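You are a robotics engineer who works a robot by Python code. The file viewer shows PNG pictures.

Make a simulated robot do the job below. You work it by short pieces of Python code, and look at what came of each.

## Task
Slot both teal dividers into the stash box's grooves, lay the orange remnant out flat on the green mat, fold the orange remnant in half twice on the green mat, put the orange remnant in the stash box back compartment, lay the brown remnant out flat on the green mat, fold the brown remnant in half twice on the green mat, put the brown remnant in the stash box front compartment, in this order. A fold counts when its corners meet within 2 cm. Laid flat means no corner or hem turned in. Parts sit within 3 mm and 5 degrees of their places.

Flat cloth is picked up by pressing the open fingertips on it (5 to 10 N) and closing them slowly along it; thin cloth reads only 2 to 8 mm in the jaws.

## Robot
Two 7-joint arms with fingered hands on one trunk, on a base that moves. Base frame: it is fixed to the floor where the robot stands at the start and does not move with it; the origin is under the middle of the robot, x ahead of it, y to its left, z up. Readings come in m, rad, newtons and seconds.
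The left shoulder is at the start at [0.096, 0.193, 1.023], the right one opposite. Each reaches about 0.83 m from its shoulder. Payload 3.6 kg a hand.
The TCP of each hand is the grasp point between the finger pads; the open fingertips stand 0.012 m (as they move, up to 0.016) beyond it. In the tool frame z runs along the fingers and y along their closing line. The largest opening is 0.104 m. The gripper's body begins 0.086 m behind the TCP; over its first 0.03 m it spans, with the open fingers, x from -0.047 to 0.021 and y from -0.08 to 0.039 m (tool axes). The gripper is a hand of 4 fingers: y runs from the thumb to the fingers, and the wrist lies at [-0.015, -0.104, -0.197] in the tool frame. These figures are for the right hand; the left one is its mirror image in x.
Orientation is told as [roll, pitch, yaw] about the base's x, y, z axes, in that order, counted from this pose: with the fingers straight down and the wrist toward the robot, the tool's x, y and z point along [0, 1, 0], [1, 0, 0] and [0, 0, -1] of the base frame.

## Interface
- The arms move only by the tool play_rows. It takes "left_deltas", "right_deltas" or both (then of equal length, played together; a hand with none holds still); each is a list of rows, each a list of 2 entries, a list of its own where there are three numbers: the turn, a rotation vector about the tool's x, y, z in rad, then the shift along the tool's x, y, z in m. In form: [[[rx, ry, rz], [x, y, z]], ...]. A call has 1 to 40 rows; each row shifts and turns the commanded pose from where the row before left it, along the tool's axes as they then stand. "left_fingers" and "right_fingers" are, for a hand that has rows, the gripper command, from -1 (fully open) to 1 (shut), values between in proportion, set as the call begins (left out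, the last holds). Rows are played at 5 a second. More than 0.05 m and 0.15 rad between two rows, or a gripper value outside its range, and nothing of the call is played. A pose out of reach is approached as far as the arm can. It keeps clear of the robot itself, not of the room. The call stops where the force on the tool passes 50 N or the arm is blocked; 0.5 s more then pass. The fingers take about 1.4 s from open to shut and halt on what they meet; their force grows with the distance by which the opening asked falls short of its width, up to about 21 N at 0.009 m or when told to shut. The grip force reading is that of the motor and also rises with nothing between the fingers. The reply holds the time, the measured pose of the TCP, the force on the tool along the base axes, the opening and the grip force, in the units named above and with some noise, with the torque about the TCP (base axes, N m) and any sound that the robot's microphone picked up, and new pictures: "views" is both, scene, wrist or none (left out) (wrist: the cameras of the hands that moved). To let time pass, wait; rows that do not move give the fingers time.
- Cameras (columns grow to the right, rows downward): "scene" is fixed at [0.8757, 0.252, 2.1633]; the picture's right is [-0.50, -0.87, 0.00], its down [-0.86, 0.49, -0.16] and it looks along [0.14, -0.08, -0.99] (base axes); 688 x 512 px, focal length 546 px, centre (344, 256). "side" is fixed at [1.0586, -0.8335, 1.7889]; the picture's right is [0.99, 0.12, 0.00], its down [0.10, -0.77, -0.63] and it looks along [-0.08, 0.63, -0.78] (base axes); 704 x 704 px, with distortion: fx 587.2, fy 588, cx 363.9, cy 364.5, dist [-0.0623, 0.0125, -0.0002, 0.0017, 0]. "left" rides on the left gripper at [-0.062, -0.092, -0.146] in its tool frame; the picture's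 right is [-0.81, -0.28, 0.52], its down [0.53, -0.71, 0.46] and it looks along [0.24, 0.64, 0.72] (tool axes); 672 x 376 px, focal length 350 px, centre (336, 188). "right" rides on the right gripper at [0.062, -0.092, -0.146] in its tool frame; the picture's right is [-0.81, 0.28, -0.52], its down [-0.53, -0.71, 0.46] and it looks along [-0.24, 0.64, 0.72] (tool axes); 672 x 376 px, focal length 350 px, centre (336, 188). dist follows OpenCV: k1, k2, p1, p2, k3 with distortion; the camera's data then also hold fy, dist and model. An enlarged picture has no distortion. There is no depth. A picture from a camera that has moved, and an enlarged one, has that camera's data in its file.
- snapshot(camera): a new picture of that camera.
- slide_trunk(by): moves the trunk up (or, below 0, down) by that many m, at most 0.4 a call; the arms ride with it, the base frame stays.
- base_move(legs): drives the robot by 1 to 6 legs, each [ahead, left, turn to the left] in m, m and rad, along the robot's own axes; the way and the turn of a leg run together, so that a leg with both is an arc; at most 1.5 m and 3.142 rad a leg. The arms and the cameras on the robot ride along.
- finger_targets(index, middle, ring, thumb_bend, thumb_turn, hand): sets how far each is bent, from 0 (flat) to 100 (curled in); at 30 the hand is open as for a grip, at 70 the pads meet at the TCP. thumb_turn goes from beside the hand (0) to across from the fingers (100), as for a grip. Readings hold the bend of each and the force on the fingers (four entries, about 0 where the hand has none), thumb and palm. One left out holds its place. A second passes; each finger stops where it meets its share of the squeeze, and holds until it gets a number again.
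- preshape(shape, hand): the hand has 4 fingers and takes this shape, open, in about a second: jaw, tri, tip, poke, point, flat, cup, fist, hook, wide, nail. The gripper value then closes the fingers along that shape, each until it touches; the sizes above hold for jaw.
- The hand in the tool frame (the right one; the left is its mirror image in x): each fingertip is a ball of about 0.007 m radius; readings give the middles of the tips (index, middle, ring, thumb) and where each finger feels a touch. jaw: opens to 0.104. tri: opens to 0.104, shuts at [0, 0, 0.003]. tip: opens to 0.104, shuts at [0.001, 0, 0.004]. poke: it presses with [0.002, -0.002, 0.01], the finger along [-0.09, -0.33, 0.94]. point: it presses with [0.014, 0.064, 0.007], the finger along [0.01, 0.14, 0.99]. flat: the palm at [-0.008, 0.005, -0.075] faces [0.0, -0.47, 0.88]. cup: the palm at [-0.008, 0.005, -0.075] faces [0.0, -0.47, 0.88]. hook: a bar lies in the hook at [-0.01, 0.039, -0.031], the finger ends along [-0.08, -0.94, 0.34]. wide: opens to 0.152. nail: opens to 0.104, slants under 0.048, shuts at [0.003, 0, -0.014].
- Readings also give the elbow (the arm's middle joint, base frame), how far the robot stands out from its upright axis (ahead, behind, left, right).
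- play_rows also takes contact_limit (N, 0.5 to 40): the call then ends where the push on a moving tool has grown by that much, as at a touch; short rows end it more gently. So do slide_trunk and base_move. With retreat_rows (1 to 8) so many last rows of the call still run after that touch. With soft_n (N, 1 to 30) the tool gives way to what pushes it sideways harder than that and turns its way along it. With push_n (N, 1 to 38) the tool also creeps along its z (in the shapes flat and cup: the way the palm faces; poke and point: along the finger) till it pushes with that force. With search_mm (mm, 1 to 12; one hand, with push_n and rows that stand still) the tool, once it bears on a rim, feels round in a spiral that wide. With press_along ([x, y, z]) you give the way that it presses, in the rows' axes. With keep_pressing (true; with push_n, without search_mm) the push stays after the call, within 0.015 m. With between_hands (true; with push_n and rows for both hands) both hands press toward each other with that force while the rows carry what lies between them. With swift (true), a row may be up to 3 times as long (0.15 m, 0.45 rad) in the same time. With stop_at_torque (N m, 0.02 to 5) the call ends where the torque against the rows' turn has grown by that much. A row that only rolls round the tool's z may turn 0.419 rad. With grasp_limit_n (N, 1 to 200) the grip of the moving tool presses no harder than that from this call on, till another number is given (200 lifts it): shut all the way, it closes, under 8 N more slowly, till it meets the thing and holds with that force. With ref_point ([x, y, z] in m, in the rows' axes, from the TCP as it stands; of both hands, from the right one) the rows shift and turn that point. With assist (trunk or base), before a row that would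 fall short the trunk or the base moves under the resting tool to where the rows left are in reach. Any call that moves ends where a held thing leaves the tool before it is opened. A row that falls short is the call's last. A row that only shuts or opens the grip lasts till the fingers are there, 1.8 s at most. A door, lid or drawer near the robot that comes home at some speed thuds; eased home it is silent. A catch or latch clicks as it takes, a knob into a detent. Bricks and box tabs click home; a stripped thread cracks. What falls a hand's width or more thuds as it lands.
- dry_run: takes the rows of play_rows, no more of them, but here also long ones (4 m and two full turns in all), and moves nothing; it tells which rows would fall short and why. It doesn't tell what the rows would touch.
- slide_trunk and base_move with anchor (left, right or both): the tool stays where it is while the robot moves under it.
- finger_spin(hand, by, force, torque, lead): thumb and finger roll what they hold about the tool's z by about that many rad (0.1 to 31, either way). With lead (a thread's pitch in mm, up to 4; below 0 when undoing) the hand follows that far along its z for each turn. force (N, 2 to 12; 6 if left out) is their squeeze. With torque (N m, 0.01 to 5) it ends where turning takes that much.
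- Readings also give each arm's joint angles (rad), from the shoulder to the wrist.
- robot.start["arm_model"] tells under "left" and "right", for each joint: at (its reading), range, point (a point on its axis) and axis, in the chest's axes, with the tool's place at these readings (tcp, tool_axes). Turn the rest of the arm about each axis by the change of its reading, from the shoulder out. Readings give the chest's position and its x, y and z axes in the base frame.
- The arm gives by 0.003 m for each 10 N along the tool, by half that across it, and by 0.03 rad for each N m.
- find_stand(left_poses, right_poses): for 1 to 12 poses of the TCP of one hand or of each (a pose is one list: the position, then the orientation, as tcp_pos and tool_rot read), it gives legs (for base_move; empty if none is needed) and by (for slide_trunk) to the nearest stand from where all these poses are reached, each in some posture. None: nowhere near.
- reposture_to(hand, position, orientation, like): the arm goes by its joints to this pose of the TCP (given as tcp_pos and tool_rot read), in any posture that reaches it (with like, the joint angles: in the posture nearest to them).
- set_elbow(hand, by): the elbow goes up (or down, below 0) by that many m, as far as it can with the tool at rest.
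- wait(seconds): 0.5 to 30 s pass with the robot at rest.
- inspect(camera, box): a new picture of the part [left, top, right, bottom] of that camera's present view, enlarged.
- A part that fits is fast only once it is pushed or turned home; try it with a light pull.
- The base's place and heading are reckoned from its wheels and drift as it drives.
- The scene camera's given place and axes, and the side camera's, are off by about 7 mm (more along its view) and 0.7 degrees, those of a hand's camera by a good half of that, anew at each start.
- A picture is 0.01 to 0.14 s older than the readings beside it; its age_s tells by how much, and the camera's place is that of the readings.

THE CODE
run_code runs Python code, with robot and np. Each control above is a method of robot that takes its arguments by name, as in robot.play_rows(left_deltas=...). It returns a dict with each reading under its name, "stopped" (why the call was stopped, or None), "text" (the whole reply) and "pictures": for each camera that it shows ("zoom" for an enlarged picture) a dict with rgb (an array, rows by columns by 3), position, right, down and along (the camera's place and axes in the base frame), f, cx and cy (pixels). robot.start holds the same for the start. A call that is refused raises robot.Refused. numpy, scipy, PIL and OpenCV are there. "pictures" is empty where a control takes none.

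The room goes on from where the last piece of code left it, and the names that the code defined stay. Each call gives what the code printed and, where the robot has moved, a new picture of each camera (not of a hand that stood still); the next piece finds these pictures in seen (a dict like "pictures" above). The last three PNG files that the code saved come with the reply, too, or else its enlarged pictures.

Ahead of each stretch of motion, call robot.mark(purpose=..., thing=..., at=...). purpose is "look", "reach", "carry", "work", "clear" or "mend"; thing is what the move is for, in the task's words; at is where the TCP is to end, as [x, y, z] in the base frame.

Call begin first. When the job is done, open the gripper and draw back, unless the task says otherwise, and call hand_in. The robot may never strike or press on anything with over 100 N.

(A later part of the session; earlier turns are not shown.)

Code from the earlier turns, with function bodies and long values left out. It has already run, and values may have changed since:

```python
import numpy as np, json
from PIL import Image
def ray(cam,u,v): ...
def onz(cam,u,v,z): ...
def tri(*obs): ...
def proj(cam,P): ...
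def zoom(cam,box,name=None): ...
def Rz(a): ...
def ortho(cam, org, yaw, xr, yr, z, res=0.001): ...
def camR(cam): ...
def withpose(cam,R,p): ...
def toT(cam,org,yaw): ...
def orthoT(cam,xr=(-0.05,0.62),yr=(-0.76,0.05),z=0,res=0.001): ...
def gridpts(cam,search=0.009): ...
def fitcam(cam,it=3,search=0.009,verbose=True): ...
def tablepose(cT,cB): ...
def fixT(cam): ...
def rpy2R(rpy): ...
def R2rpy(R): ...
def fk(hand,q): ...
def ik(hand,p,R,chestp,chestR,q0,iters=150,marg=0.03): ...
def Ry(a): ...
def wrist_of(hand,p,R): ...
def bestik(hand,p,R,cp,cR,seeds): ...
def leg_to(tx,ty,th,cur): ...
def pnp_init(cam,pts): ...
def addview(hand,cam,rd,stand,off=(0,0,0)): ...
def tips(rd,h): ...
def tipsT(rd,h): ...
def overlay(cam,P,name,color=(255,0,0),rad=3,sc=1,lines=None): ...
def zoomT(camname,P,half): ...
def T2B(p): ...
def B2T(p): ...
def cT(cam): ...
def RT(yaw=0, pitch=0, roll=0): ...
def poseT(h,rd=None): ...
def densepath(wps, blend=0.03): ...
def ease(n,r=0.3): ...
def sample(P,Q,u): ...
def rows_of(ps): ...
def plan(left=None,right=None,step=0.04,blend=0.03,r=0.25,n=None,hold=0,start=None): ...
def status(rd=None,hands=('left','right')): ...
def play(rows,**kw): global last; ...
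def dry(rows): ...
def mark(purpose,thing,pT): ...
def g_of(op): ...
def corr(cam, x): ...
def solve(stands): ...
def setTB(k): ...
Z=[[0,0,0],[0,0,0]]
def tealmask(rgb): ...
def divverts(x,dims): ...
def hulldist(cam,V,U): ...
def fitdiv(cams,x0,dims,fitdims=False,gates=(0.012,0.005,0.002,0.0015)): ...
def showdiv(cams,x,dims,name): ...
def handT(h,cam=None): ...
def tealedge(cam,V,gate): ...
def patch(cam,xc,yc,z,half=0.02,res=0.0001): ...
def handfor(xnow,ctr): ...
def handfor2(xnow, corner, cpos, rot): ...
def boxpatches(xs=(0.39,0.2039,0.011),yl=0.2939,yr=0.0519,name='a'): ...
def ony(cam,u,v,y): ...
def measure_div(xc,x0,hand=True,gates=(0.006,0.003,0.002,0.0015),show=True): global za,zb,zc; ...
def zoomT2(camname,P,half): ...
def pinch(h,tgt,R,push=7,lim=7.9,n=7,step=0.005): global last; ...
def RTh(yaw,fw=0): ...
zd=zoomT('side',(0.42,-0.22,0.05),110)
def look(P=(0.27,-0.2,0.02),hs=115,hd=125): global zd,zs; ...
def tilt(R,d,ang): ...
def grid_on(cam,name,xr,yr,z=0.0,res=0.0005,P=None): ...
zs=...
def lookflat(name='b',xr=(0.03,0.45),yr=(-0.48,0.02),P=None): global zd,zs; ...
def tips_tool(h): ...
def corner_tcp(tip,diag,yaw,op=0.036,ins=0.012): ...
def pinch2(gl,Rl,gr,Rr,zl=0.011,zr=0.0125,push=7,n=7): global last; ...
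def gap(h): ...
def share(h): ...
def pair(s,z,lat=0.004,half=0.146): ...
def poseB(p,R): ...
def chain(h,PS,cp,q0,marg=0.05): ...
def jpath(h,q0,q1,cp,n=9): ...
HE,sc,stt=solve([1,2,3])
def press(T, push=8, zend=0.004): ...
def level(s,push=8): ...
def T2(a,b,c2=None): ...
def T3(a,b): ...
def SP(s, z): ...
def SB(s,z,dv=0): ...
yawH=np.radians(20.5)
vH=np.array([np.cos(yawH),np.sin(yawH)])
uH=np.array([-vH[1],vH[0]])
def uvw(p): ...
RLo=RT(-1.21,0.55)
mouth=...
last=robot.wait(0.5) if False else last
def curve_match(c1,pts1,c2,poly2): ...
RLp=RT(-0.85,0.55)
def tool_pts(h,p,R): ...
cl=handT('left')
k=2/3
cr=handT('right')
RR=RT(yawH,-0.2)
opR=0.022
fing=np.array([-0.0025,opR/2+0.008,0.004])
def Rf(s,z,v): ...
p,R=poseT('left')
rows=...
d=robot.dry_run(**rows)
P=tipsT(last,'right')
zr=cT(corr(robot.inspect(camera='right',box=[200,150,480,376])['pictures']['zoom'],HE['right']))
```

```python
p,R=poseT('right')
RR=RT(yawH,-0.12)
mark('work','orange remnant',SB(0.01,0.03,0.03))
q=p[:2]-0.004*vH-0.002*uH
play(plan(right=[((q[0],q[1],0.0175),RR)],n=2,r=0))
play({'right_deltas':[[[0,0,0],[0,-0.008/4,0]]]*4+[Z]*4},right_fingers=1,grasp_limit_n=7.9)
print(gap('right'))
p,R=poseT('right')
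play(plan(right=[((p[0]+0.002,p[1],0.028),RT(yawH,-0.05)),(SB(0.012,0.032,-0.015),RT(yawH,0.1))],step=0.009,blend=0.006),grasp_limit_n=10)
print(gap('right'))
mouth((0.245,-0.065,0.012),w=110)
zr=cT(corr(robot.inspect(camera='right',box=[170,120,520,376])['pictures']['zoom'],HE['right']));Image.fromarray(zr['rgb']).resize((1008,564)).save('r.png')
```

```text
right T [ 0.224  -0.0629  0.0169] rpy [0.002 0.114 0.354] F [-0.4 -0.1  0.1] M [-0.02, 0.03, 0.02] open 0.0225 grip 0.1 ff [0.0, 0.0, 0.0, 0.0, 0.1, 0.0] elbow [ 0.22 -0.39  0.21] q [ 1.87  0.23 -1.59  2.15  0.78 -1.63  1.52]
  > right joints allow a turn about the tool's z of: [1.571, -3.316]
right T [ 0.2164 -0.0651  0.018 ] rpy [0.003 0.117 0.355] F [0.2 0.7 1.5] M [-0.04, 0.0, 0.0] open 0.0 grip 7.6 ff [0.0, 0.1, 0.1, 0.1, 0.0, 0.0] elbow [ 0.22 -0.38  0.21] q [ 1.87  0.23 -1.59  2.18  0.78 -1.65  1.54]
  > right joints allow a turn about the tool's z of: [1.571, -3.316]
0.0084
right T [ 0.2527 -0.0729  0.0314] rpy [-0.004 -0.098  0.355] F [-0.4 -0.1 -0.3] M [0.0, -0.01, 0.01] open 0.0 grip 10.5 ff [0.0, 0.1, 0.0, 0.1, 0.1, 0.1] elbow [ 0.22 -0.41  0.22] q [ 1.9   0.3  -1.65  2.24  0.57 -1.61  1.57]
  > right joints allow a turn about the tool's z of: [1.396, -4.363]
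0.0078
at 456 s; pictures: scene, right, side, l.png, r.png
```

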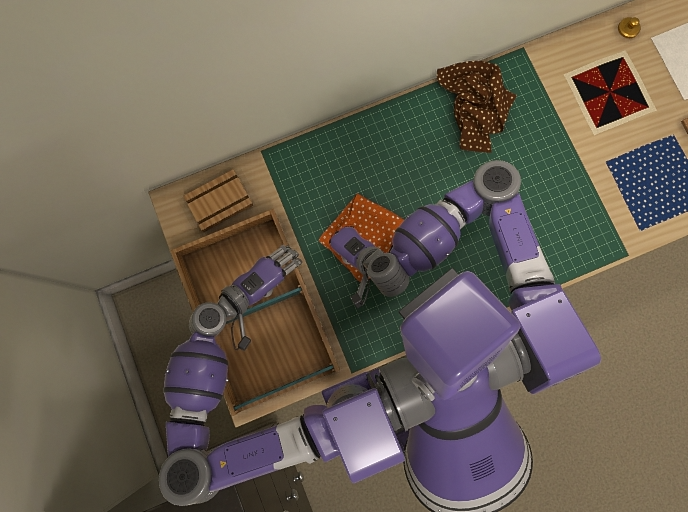

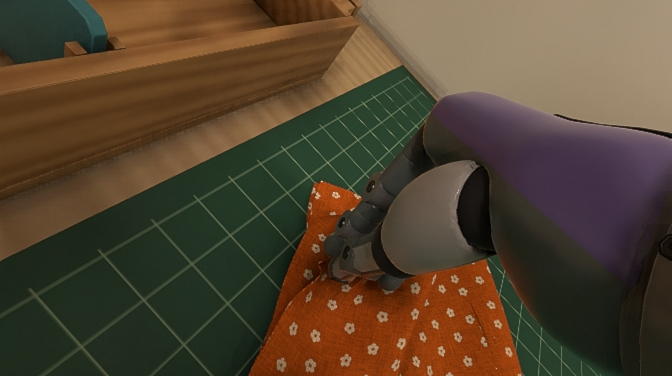

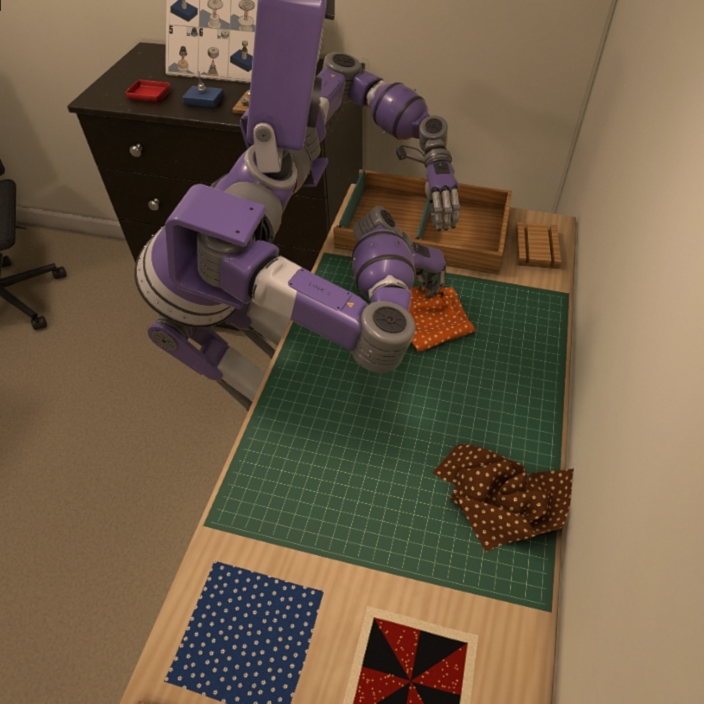

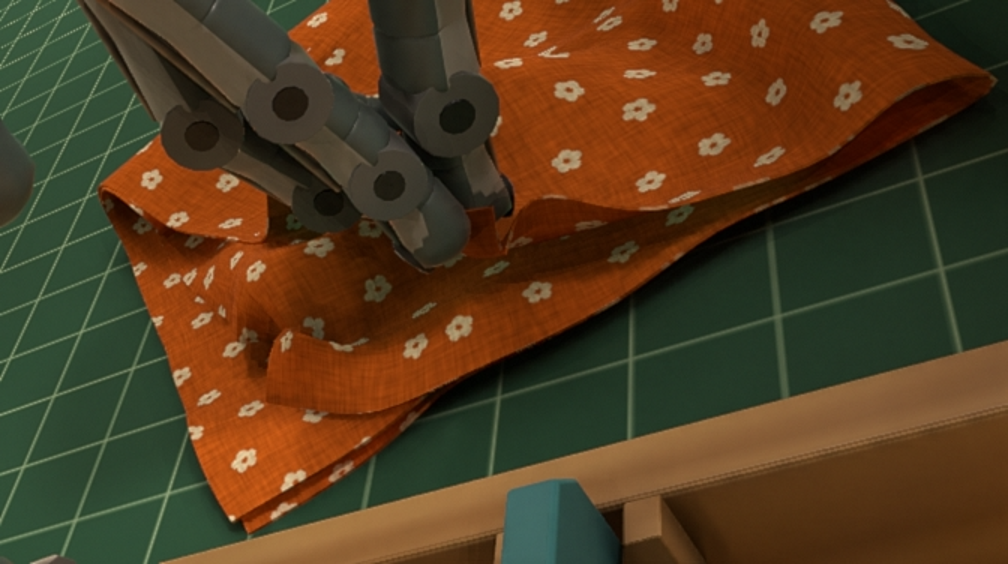

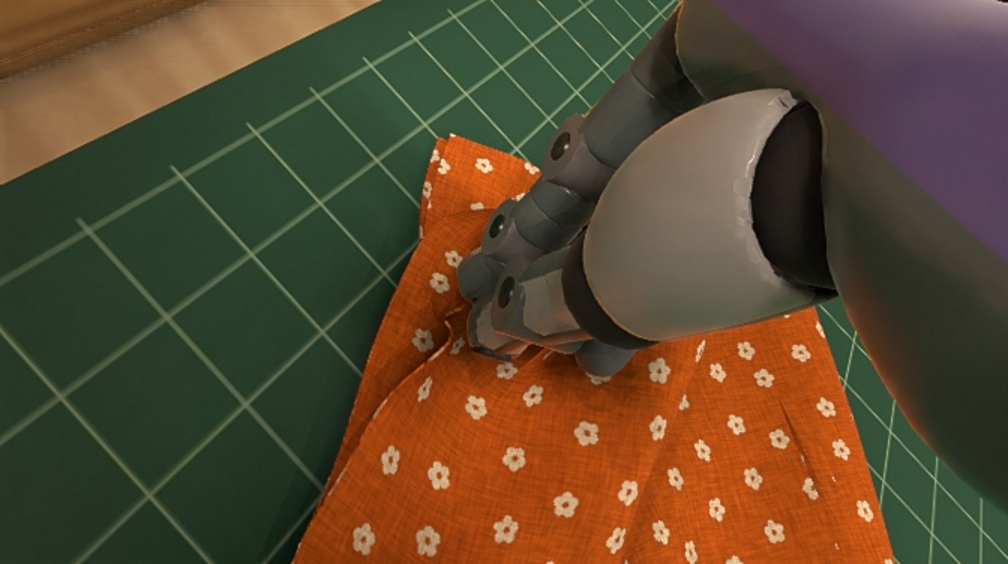

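```python
cl=handT('left')
zl=cT(corr(robot.inspect(camera='left',box=[350,185,490,290])['pictures']['zoom'],HE['left']));Image.fromarray(zl['rgb']).resize((1344,752)).save('l.png')
z2=zoomT('scene',(0.29,-0.06,0.01),32);Image.fromarray(z2['rgb']).save('b.png')
z1=zoomT('side',(0.30,-0.09,0.01),35);Image.fromarray(z1['rgb']).save('a.png')
```

```text
at 456 s; pictures: l.png, b.png, a.png
```

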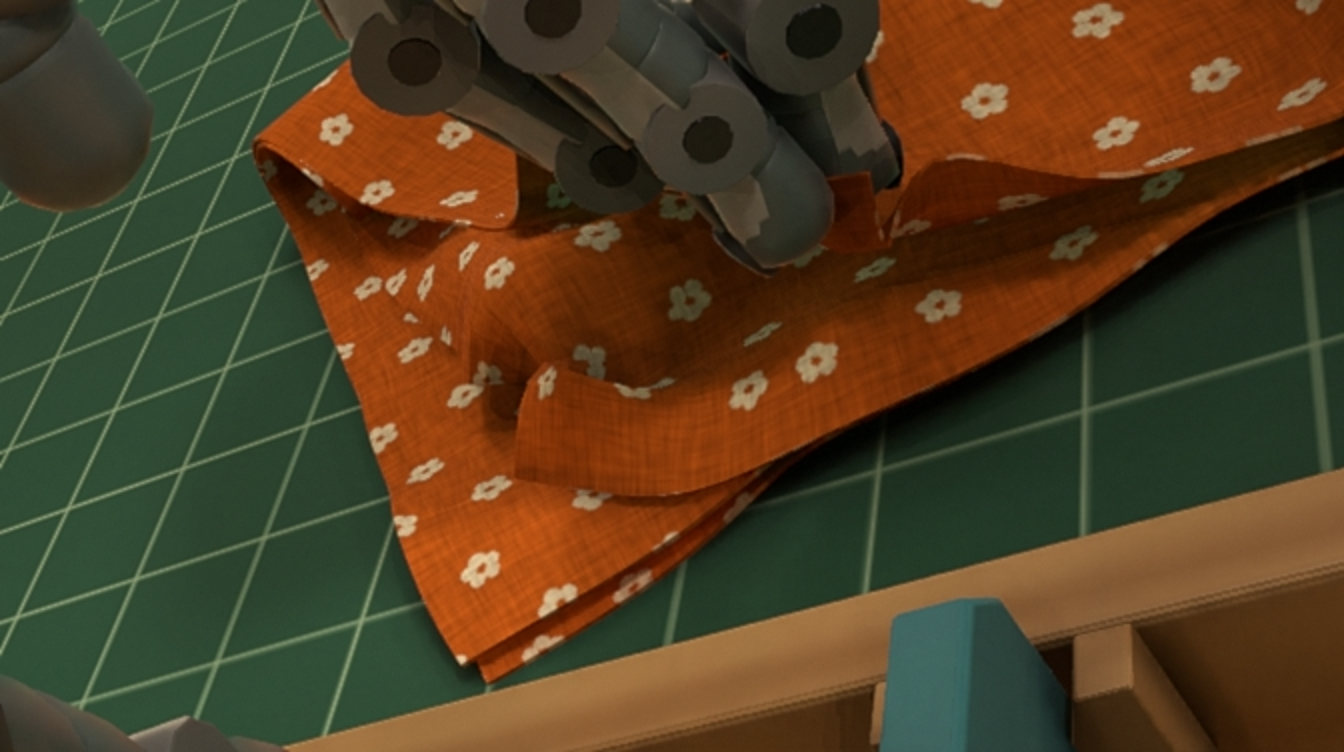

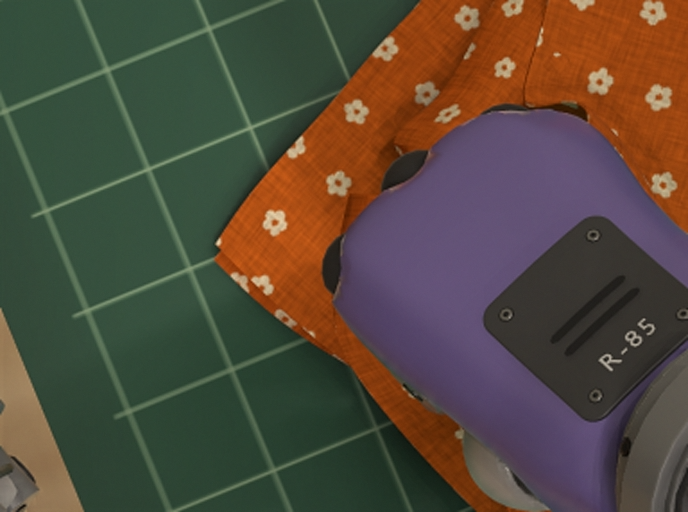

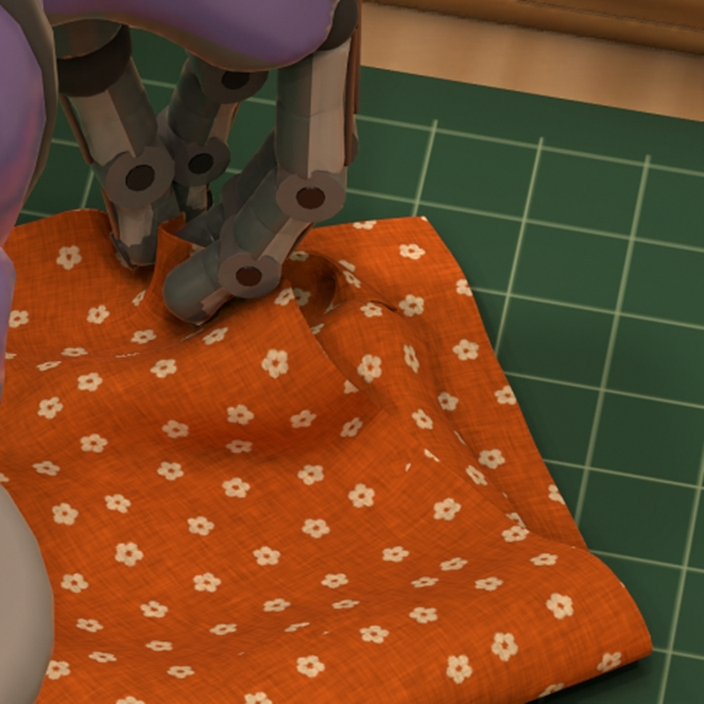

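```python
for nm,obs in dict(C=[(zl,514/2,477/2),(z2,349,196)],
  tent=[(zl,548/2,368/2),(z2,372,196)],
  tent2=[(zl,548/2,368/2),(z1,333,266)],
  base=[(zl,462/2,665/2),(z2,219,243),(z1,424,217)],
  base2=[(zl,487/2,683/2),(z2,214,258)],
  fl=[(zl,481/2,568/2),(z2,275,222),(z1,412,251)],
  fl2=[(zl,490/2,488/2),(z2,339,183),(z1,412,305)],
  fl3=[(zl,383/2,437/2),(z2,356,111),(z1,466,350)],
  FR=[(zl,256/2,150/2),(z1,652,655)],
  ).items():
    p,e=tri(*obs);print(nm,p,uvw(p),e)
print([uvw(onz(zl,u/2,v/2,0.008)) for u,v in((660,496),(800,450),(940,383),(1090,305))])
print([uvw(onz(zl,u/2,v/2,z)) for u,v,z in((548,368,0.02),(640,392,0.014),(750,390,0.01),(590,360,0.005))])
```

```text
C [ 0.3055 -0.0657  0.0025] [0.0362 0.0245 0.0025] [0.0006, 0.0006]
tent [ 0.2984 -0.0715  0.0128] [0.0275 0.0274 0.0128] [0.004, 0.004]
tent2 [ 0.2905 -0.0672  0.0162] [0.0217 0.0206 0.0162] [0.0006, 0.0006]
base [ 0.3068 -0.0331  0.002 ] [ 0.0489 -0.0056  0.002 ] [0.001, 0.0008, 0.0009]
base2 [ 0.3047 -0.0318 -0.0016] [ 0.0473 -0.0076 -0.0016] [0.0007, 0.0007]
fl [ 0.3059 -0.0471  0.0044] [0.0431 0.0072 0.0044] [0.0011, 0.0007, 0.0007]
fl2 [ 0.3088 -0.0641  0.0038] [0.0399 0.0241 0.0038] [0.001, 0.0007, 0.0007]
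fl3 [ 0.3238 -0.0755  0.0073] [0.0499 0.0401 0.0073] [0.002, 0.0016, 0.0018]
FR [ 0.3763 -0.168   0.0145] [0.0667 0.1451 0.0145] [0.0005, 0.0005]
[array([ 0.0154, -0.0049,  0.008 ]), array([-0.0024, -0.0107,  0.008 ]), array([-0.0202, -0.0126,  0.008 ]), array([-0.0388, -0.0134,  0.008 ])]
[array([0.0209, 0.0141, 0.02  ]), array([0.0121, 0.0081, 0.014 ]), array([0.    , 0.0025, 0.01  ]), array([0.02  , 0.0368, 0.005 ])]
at 456 s; pictures: none, as the robot has not moved
```

```python
RLc=RT(-1.5,0.03)
gC=np.array(SB(0.016,0.04,0.021))
pR=np.array(SB(0.03,0.055,-0.062));RRr=RT(yawH,0.25)
A=tool_pts('right',pR,RRr);B=tool_pts('left',gC-np.array([0,0,0.025]),RLc)
D=np.linalg.norm(A[:,None]-B[None],axis=2);print(D.min(),np.unravel_index(D.argmin(),D.shape))
rows=plan(left=[((0.285,0.02,0.105),RT(-1.35,0.35)),((gC[0]+0.004,gC[1]+0.01,0.075),RT(-1.48,0.08)),(gC,RLc)],right=[(SB(0.025,0.05,-0.045),RT(yawH,0.2)),(pR,RRr)],step=0.025,blend=0.02)
d=robot.dry_run(**rows);print(d['text'].split('\n')[0:1])
if 'every row' in d['text'] and D.min()>0.04:
    mark('mend','orange remnant',gC-np.array([0,0,0.025]))
    play(rows,left_fingers=g_of(0.028))
    print(gap('right'),[uvw(q) for q in tipsT(last,'left')])
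    mouth((0.29,-0.06,0.01),w=110)
    z1=zoomT('side',(0.30,-0.07,0.01),35);Image.fromarray(z1['rgb']).save('a.png')
```

```text
0.034230843133000025 (np.int64(2), np.int64(3))
['every row is in reach']
at 456 s; pictures: scene, side
```

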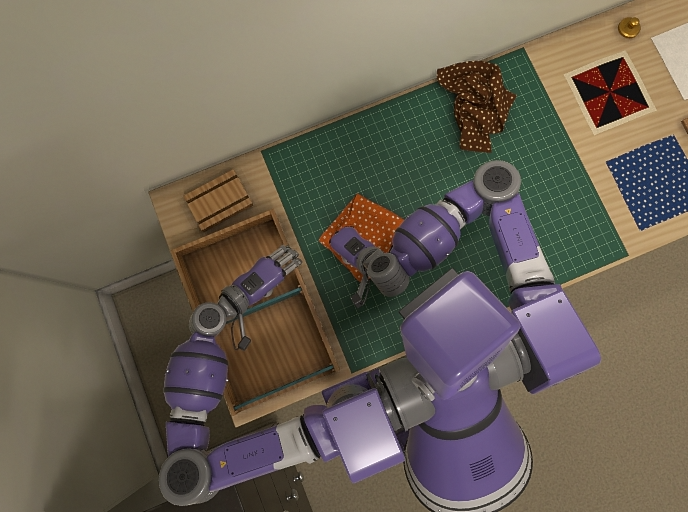

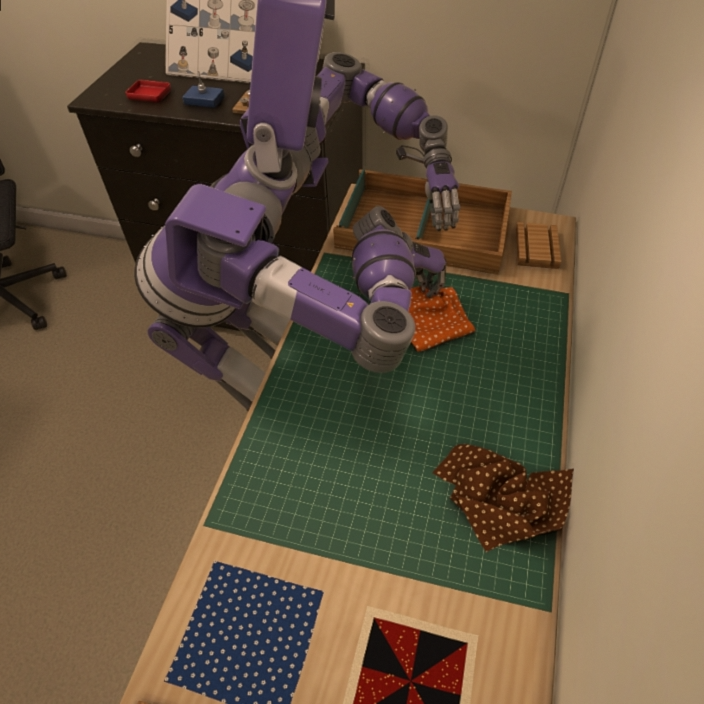

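```python
from scipy.spatial import cKDTree
def hand_cloud(h,p,R,op=0.0):
    sx=1 if h=='right' else -1;pts=[]
    yf=0.045+op*0.3;yt=-(0.05+op*0.2)
    for x in np.linspace(-0.040,0.018,6):
        for y,z in [(op/2+0.008,0.004),(op/2+0.022,-0.01),(yf-0.005,-0.025),(yf,-0.04),(0.042,-0.06),(0.041,-0.08),(0.035,-0.1),(0.02,-0.12),(-0.0,-0.145),(-0.03,-0.17),(-0.06,-0.21)]: pts.append((x,y,z))
    for x in (-0.047,0.022):
        for y,z in [(0.03,-0.07),(0.0,-0.09),(-0.02,-0.11),(-0.05,-0.13),(-0.075,-0.12),(-0.07,-0.16)]: pts.append((x,y,z))
    for x in (-0.012,0.012):
        for y,z in [(-op/2-0.014,0.003),(-op/2-0.025,-0.025),(yt,-0.045),(-0.068,-0.07),(-0.08,-0.1),(-0.1,-0.13)]: pts.append((x,y,z))
    for d in np.array([[a,b,c] for a in(-1,1) for b in(-1,1) for c in (-1,1)])*0.017: pts.append(tuple(np.array([0.068,-0.098,-0.157])+d))
    for d in np.vstack([np.eye(3),-np.eye(3)])*0.045: pts.append(tuple(np.array([-0.015,-0.104,-0.197])+d))
    P=np.array(pts);P[:,0]*=sx
    return np.asarray(p)+P@R.T
def hgap(pl,Rl,pr,Rr,opl=0.03,opr=0.0):
    A=hand_cloud('left',pl,Rl,opl);B=hand_cloud('right',pr,Rr,opr);d,i=cKDTree(B).query(A);j=d.argmin();return round(d.min(),3),A[j].round(3),B[i[j]].round(3)
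for yl in(-1.5,-1.3):
  for v,pt in((-0.062,0.25),(-0.066,0.4)):
    print(yl,v,pt,hgap(gC-np.array([0,0,0.025]),RT(yl,0.03),np.array(SB(0.03,0.055,v)),RT(yawH,pt)))
```

```text
-1.5 -0.062 0.25 (np.float64(0.022), array([ 0.268, -0.093,  0.086]), array([ 0.248, -0.099,  0.089]))
-1.5 -0.066 0.4 (np.float64(0.032), array([ 0.273, -0.103,  0.096]), array([ 0.243, -0.113,  0.094]))
-1.3 -0.062 0.25 (np.float64(0.027), array([ 0.275, -0.096,  0.086]), array([ 0.252, -0.11 ,  0.089]))
-1.3 -0.066 0.4 (np.float64(0.037), array([ 0.275, -0.096,  0.086]), array([ 0.243, -0.113,  0.094]))
at 456 s; pictures: none, as the robot has not moved
```

```python
RLc=RT(-1.4,0.03)
pR=np.array(SB(0.03,0.055,-0.066));RRr=RT(yawH,0.4)
rows=plan(left=[((0.285,0.03,0.105),RT(-1.3,0.35)),((gC[0]+0.006,gC[1]+0.012,0.075),RT(-1.4,0.08)),(gC,RLc)],right=[(SB(0.025,0.05,-0.05),RT(yawH,0.3)),(pR,RRr)],step=0.025,blend=0.02)
d=robot.dry_run(**rows);print(d['text'].split('\n')[0:1])
if 'every row' in d['text']:
    mark('mend','orange remnant',gC-np.array([0,0,0.025]))
    play(rows,left_fingers=g_of(0.028))
    print(gap('right'),[uvw(q) for q in tipsT(last,'left')])
    mouth((0.29,-0.06,0.01),w=110)
    z1=zoomT('side',(0.30,-0.07,0.01),35);Image.fromarray(z1['rgb']).save('a.png')
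```

```text
['right hand would fall short: row 9, 10 (row 9: joint 4 at its end (1 is at the shoulder); short by 0.006 m and 0.017 rad; the last pose is in reach with the trunk moved by 0.05 m; with assist the robot looks for a place from which the rows are in reach)']
at 456 s; pictures: scene, side
```

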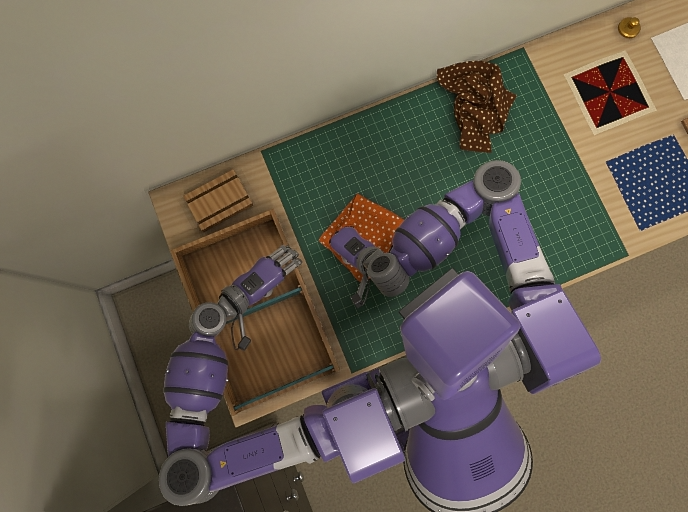

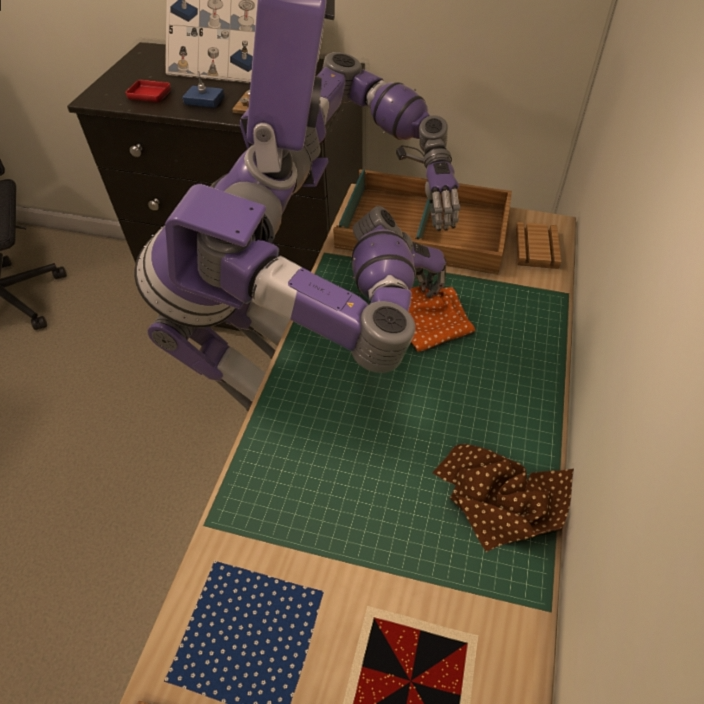

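```python
RLc=RT(-1.33,0.03)
pR=np.array(SB(0.028,0.05,-0.066));RRr=RT(yawH-0.05,0.22)
print(hgap(gC-np.array([0,0,0.025]),RLc,pR,RRr))
rows=plan(left=[((0.285,0.03,0.105),RT(-1.3,0.35)),((gC[0]+0.006,gC[1]+0.012,0.075),RT(-1.33,0.08)),(gC,RLc)],right=[(SB(0.025,0.048,-0.055),RT(yawH,0.2)),(pR,RRr)],step=0.025,blend=0.02)
d=robot.dry_run(**rows);print(d['text'].split('\n')[0:1])
if 'every row' in d['text']:
    mark('mend','orange remnant',gC-np.array([0,0,0.025]))
    play(rows,left_fingers=g_of(0.028))
    print(gap('right'),[uvw(q) for q in tipsT(last,'left')])
    mouth((0.29,-0.06,0.01),w=110)
    z1=zoomT('side',(0.30,-0.07,0.01),35);Image.fromarray(z1['rgb']).save('a.png')
```

```text
(np.float64(0.029), array([ 0.274, -0.095,  0.086]), array([ 0.245, -0.1  ,  0.083]))
['every row is in reach']
left T [ 0.2879 -0.0638  0.037 ] rpy [ 0.004 -0.027 -1.331] F [-0.8 -0.3 -0.1] M [-0.01, 0.02, 0.02] open 0.0281 grip 0.0 ff [0.1, 0.1, 0.1, 0.1, 0.0, 0.0] elbow [0.13 0.27 0.34] q [ 2.41  0.9  -2.15  2.06  1.84 -0.53 -0.42]
right T [ 0.2123 -0.106   0.0505] rpy [ 0.004 -0.222  0.309] F [0.  0.  0.4] M [0.0, 0.02, -0.03] open 0.0 grip 9.8 ff [0.0, 0.0, 0.0, 0.0, 0.1, 0.1] elbow [ 0.22 -0.42  0.22] q [ 1.87  0.34 -1.73  2.49  0.38 -1.81  1.72]
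  > left joints allow a turn about the tool's z of: [2.967, 0.0]
  > right joints allow a turn about the tool's z of: [1.047, -1.396]
0.0072 [array([0.0114, 0.0369, 0.0339]), array([0.0288, 0.0387, 0.0337]), array([0.0447, 0.0409, 0.0382]), array([ 0.0235, -0.0049,  0.0335])]
at 459 s; pictures: scene, right, left, side, l.png, a.png
```

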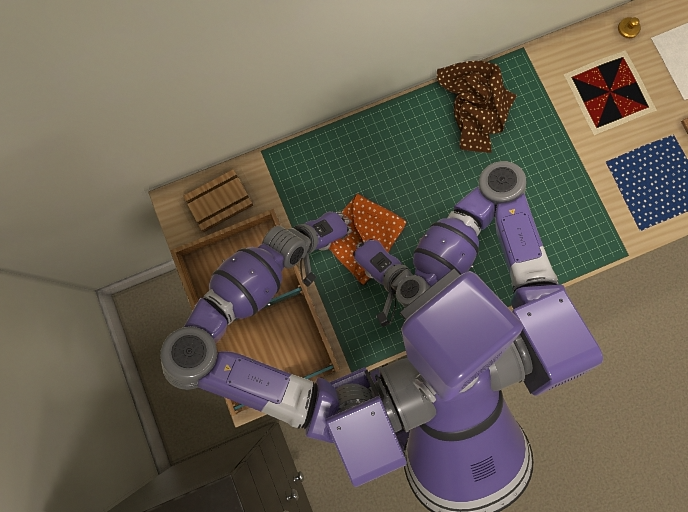

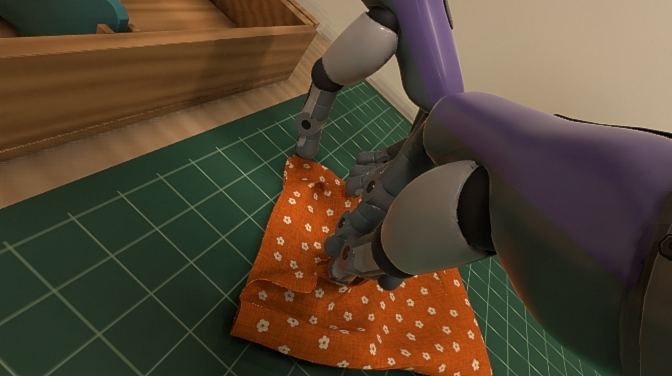

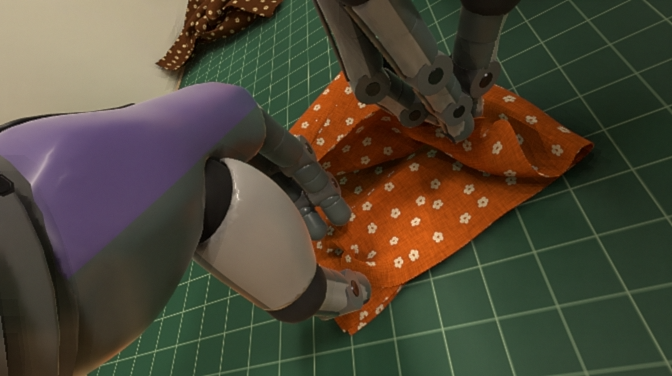

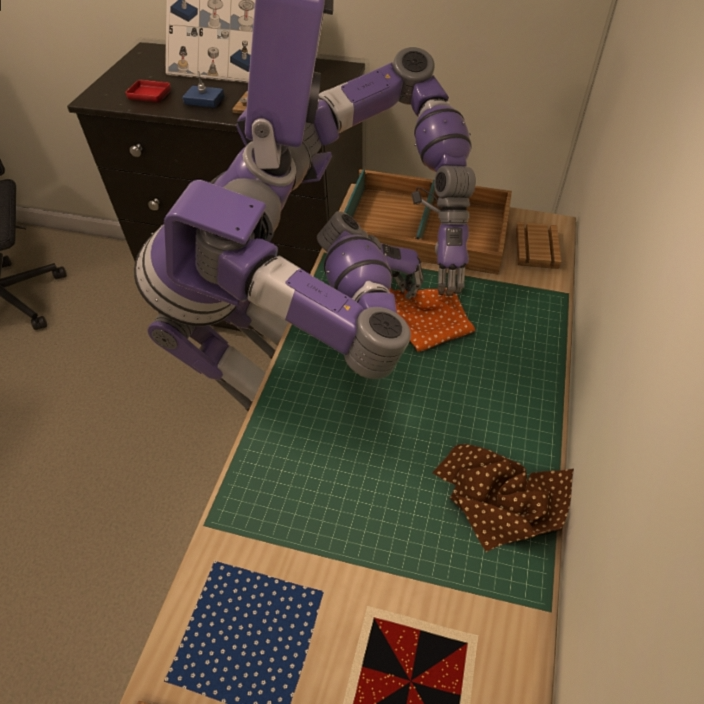

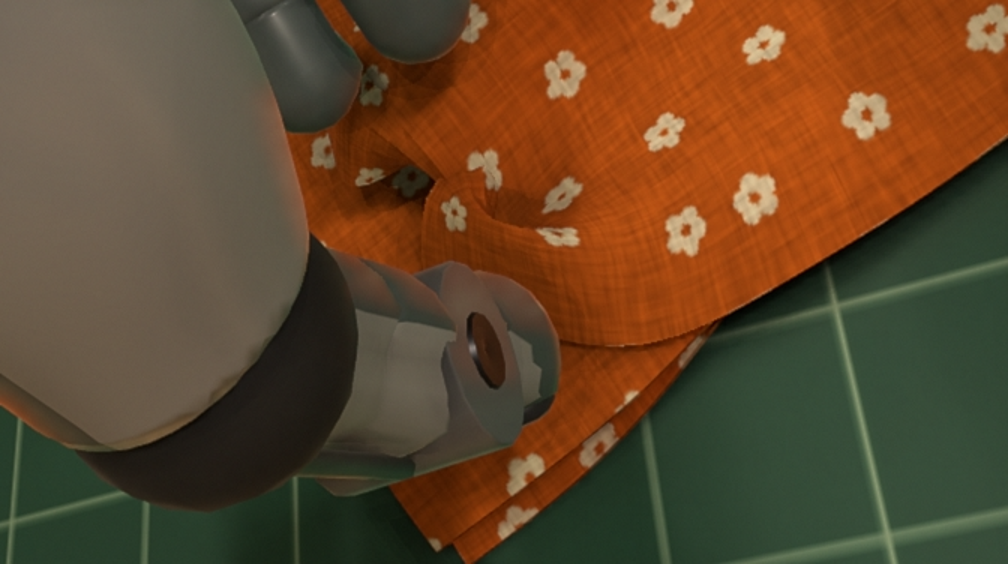

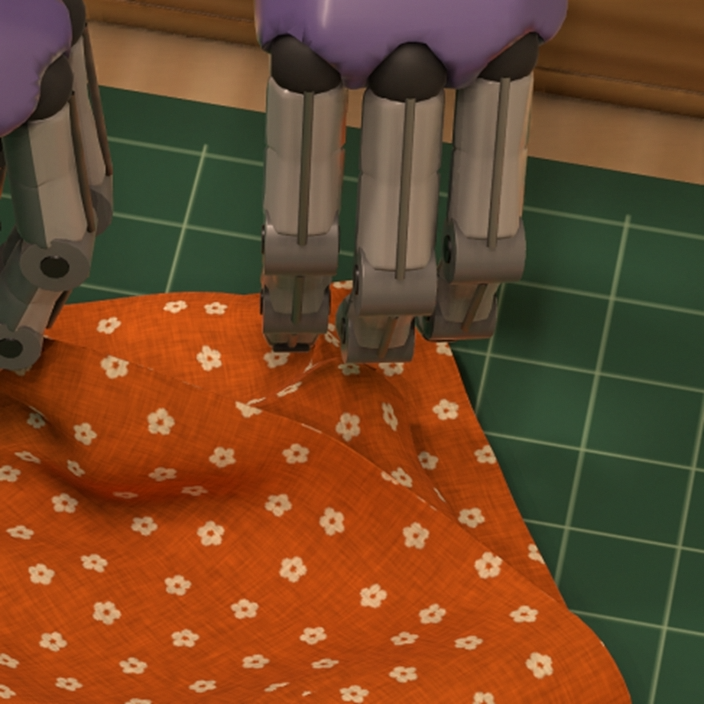

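```python
import inspect as _i
status()
print(poseT('left')); print(poseT('right'))
print(tipsT(last,'left')); print(tipsT(last,'right'))
```

```text
left T [ 0.2879 -0.0638  0.037 ] rpy [ 0.004 -0.027 -1.331] F [-0.8 -0.3 -0.1] M [-0.01, 0.02, 0.02] open 0.0281 grip 0.0 ff [0.1, 0.1, 0.1, 0.1, 0.0, 0.0] elbow [0.13 0.27 0.34] q [ 2.41  0.9  -2.15  2.06  1.84 -0.53 -0.42]
right T [ 0.2123 -0.106   0.0505] rpy [ 0.004 -0.222  0.309] F [0.  0.  0.4] M [0.0, 0.02, -0.03] open 0.0 grip 9.8 ff [0.0, 0.0, 0.0, 0.0, 0.1, 0.1] elbow [ 0.22 -0.42  0.22] q [ 1.87  0.34 -1.73  2.49  0.38 -1.81  1.72]
  > left joints allow a turn about the tool's z of: [2.967, 0.0]
  > right joints allow a turn about the tool's z of: [1.047, -1.396]
(array([ 0.2879, -0.0638,  0.037 ]), array([[ 0.9713,  0.2376,  0.0103],
       [ 0.2378, -0.971 , -0.0253],
       [ 0.004 ,  0.027 , -0.9996]]))
(array([ 0.2123, -0.106 ,  0.0505]), array([[-0.3051,  0.9292,  0.2085],
       [ 0.9523,  0.2968,  0.0708],
       [ 0.0039,  0.2202, -0.9755]]))
[[ 0.2866 -0.086   0.0339]
 [ 0.3036 -0.0817  0.0337]
 [ 0.3192 -0.0781  0.0382]
 [ 0.2833 -0.0427  0.0335]]
[[ 0.2131 -0.0996  0.0468]
 [ 0.2183 -0.1166  0.046 ]
 [ 0.2189 -0.1324  0.0495]
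 [ 0.2086 -0.1094  0.0455]]
at 459 s; pictures: none, as the robot has not moved
```

```python
mouth((0.29,-0.064,0.012),130,'l.png')
zs=zoomT('scene',(0.27,-0.12,0),70);Image.fromarray(zs['rgb']).resize((1032,768)).save('s.png')
zd=zoomT('side',(0.27,-0.12,0),70);Image.fromarray(zd['rgb']).save('a.png')
```

```text
at 459 s; pictures: l.png, s.png, a.png
```

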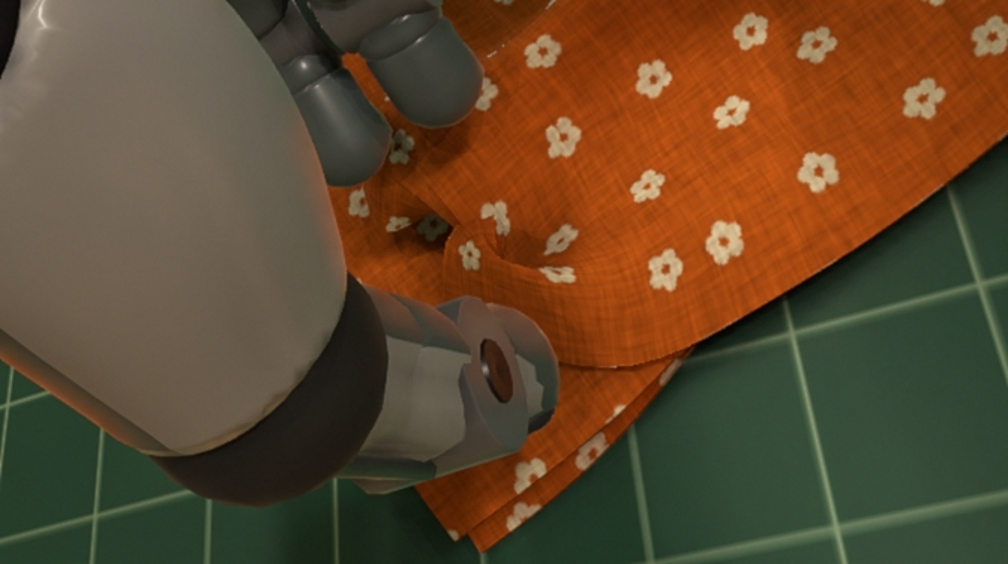

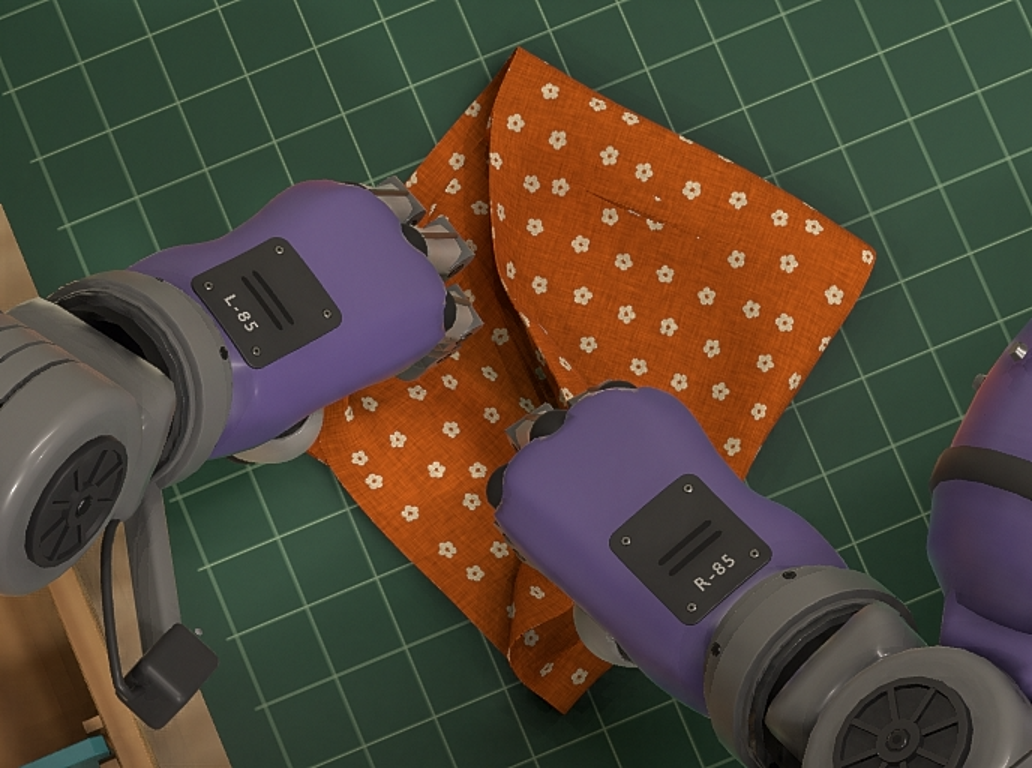

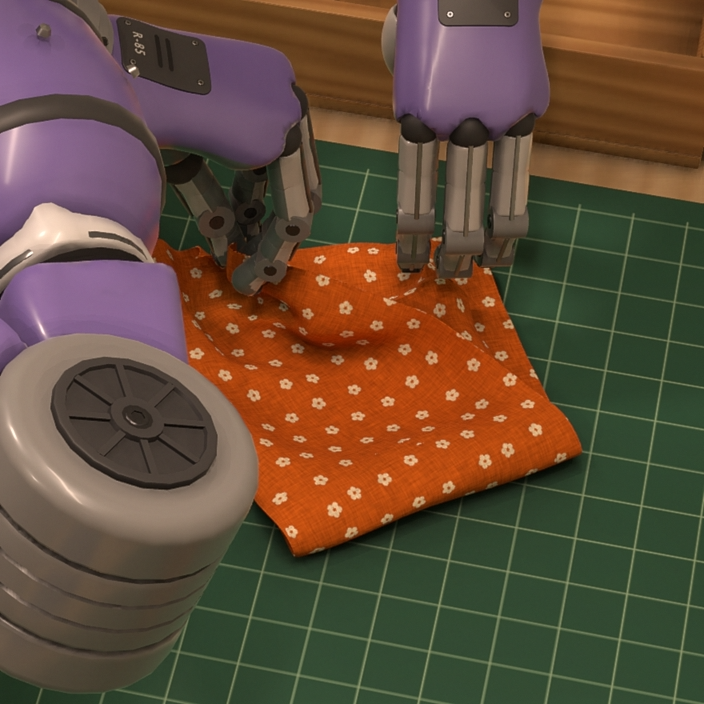

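```python
pl,Rl=poseT('left')
mark('mend','orange remnant',(pl[0],pl[1],0.015))
play(plan(left=[((pl[0],pl[1],0.0155),Rl)],step=0.005,r=0),contact_limit=2)
print(last['stopped']);print(tipsT(last,'left'))
mouth((0.29,-0.064,0.012),110,'l.png')
```

```text
left T [ 0.2884 -0.063   0.016 ] rpy [ 0.004 -0.029 -1.332] F [ 0.5  0.1 -0.1] M [0.01, -0.01, -0.01] open 0.0282 grip 0.1 ff [0.1, 0.0, 0.1, 0.1, 0.0, 0.1] elbow [0.13 0.27 0.33] q [ 2.35  0.88 -2.17  2.03  1.81 -0.48 -0.43]
  > left joints allow a turn about the tool's z of: [2.967, 0.0]
None
[[ 0.2871 -0.0852  0.0129]
 [ 0.304  -0.0808  0.0127]
 [ 0.3197 -0.0773  0.0172]
 [ 0.2838 -0.0418  0.0125]]
at 460 s; pictures: scene, left, side, l.png
```

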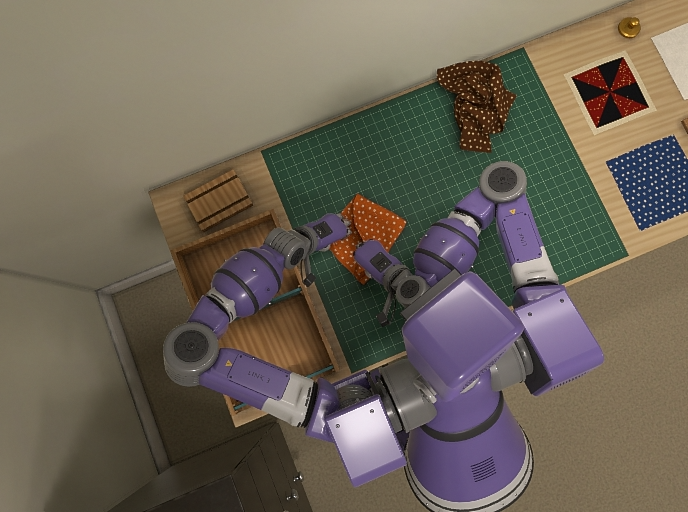

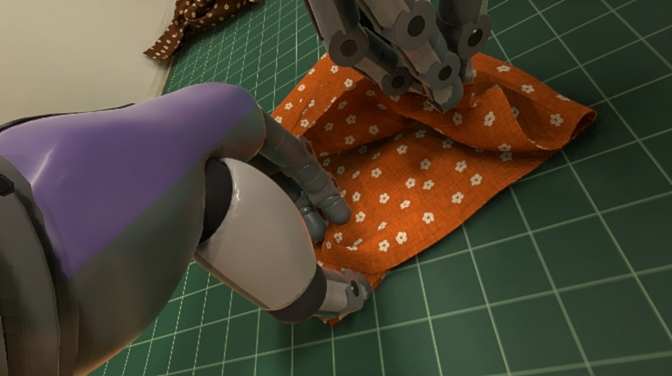

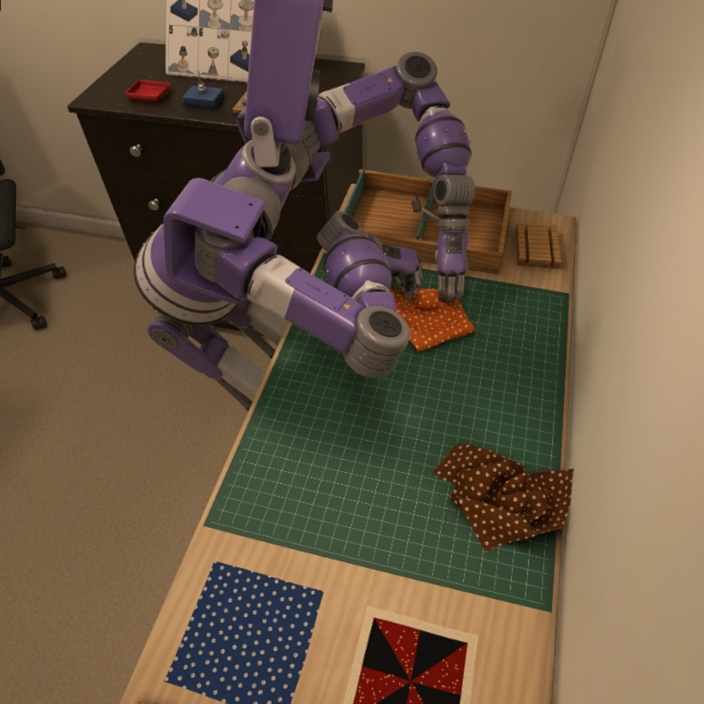

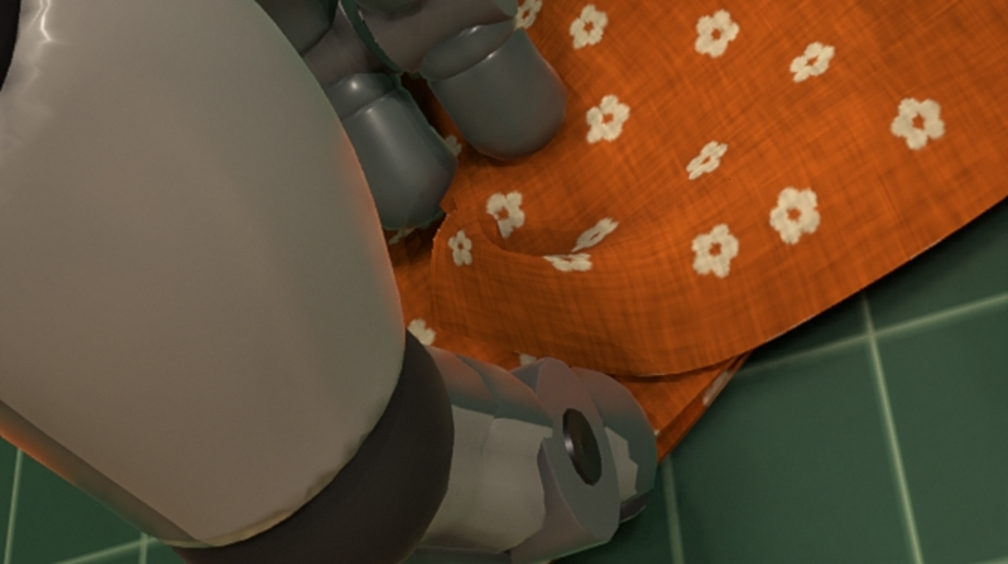

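```python
pl,Rl=poseT('left')
y=Rl[:,1].copy();y[2]=0;y/=np.linalg.norm(y)
p1=pl+0.011*y;p1[2]=0.0152
play(plan(left=[(p1,Rl)],n=4,r=0,hold=3),left_fingers=1,grasp_limit_n=7.9)
print(gap('left'));print(tipsT(last,'left'))
mouth((0.29,-0.07,0.012),110,'l.png')
```

```text
left T [ 0.2916 -0.0741  0.0155] rpy [ 0.004 -0.029 -1.332] F [-0.2 -0.6  0.6] M [0.0, 0.03, 0.0] open 0.0001 grip 7.9 ff [0.1, 0.0, 0.0, 0.0, 0.0, 0.1] elbow [0.14 0.26 0.34] q [ 2.35  0.84 -2.17  2.02  1.79 -0.47 -0.39]
  > left joints allow a turn about the tool's z of: [2.967, 0.0]
0.0075
[[ 0.2863 -0.0787  0.0111]
 [ 0.3022 -0.0725  0.0108]
 [ 0.317  -0.0678  0.0158]
 [ 0.2907 -0.0687  0.0113]]
at 462 s; pictures: scene, left, side, l.png
```

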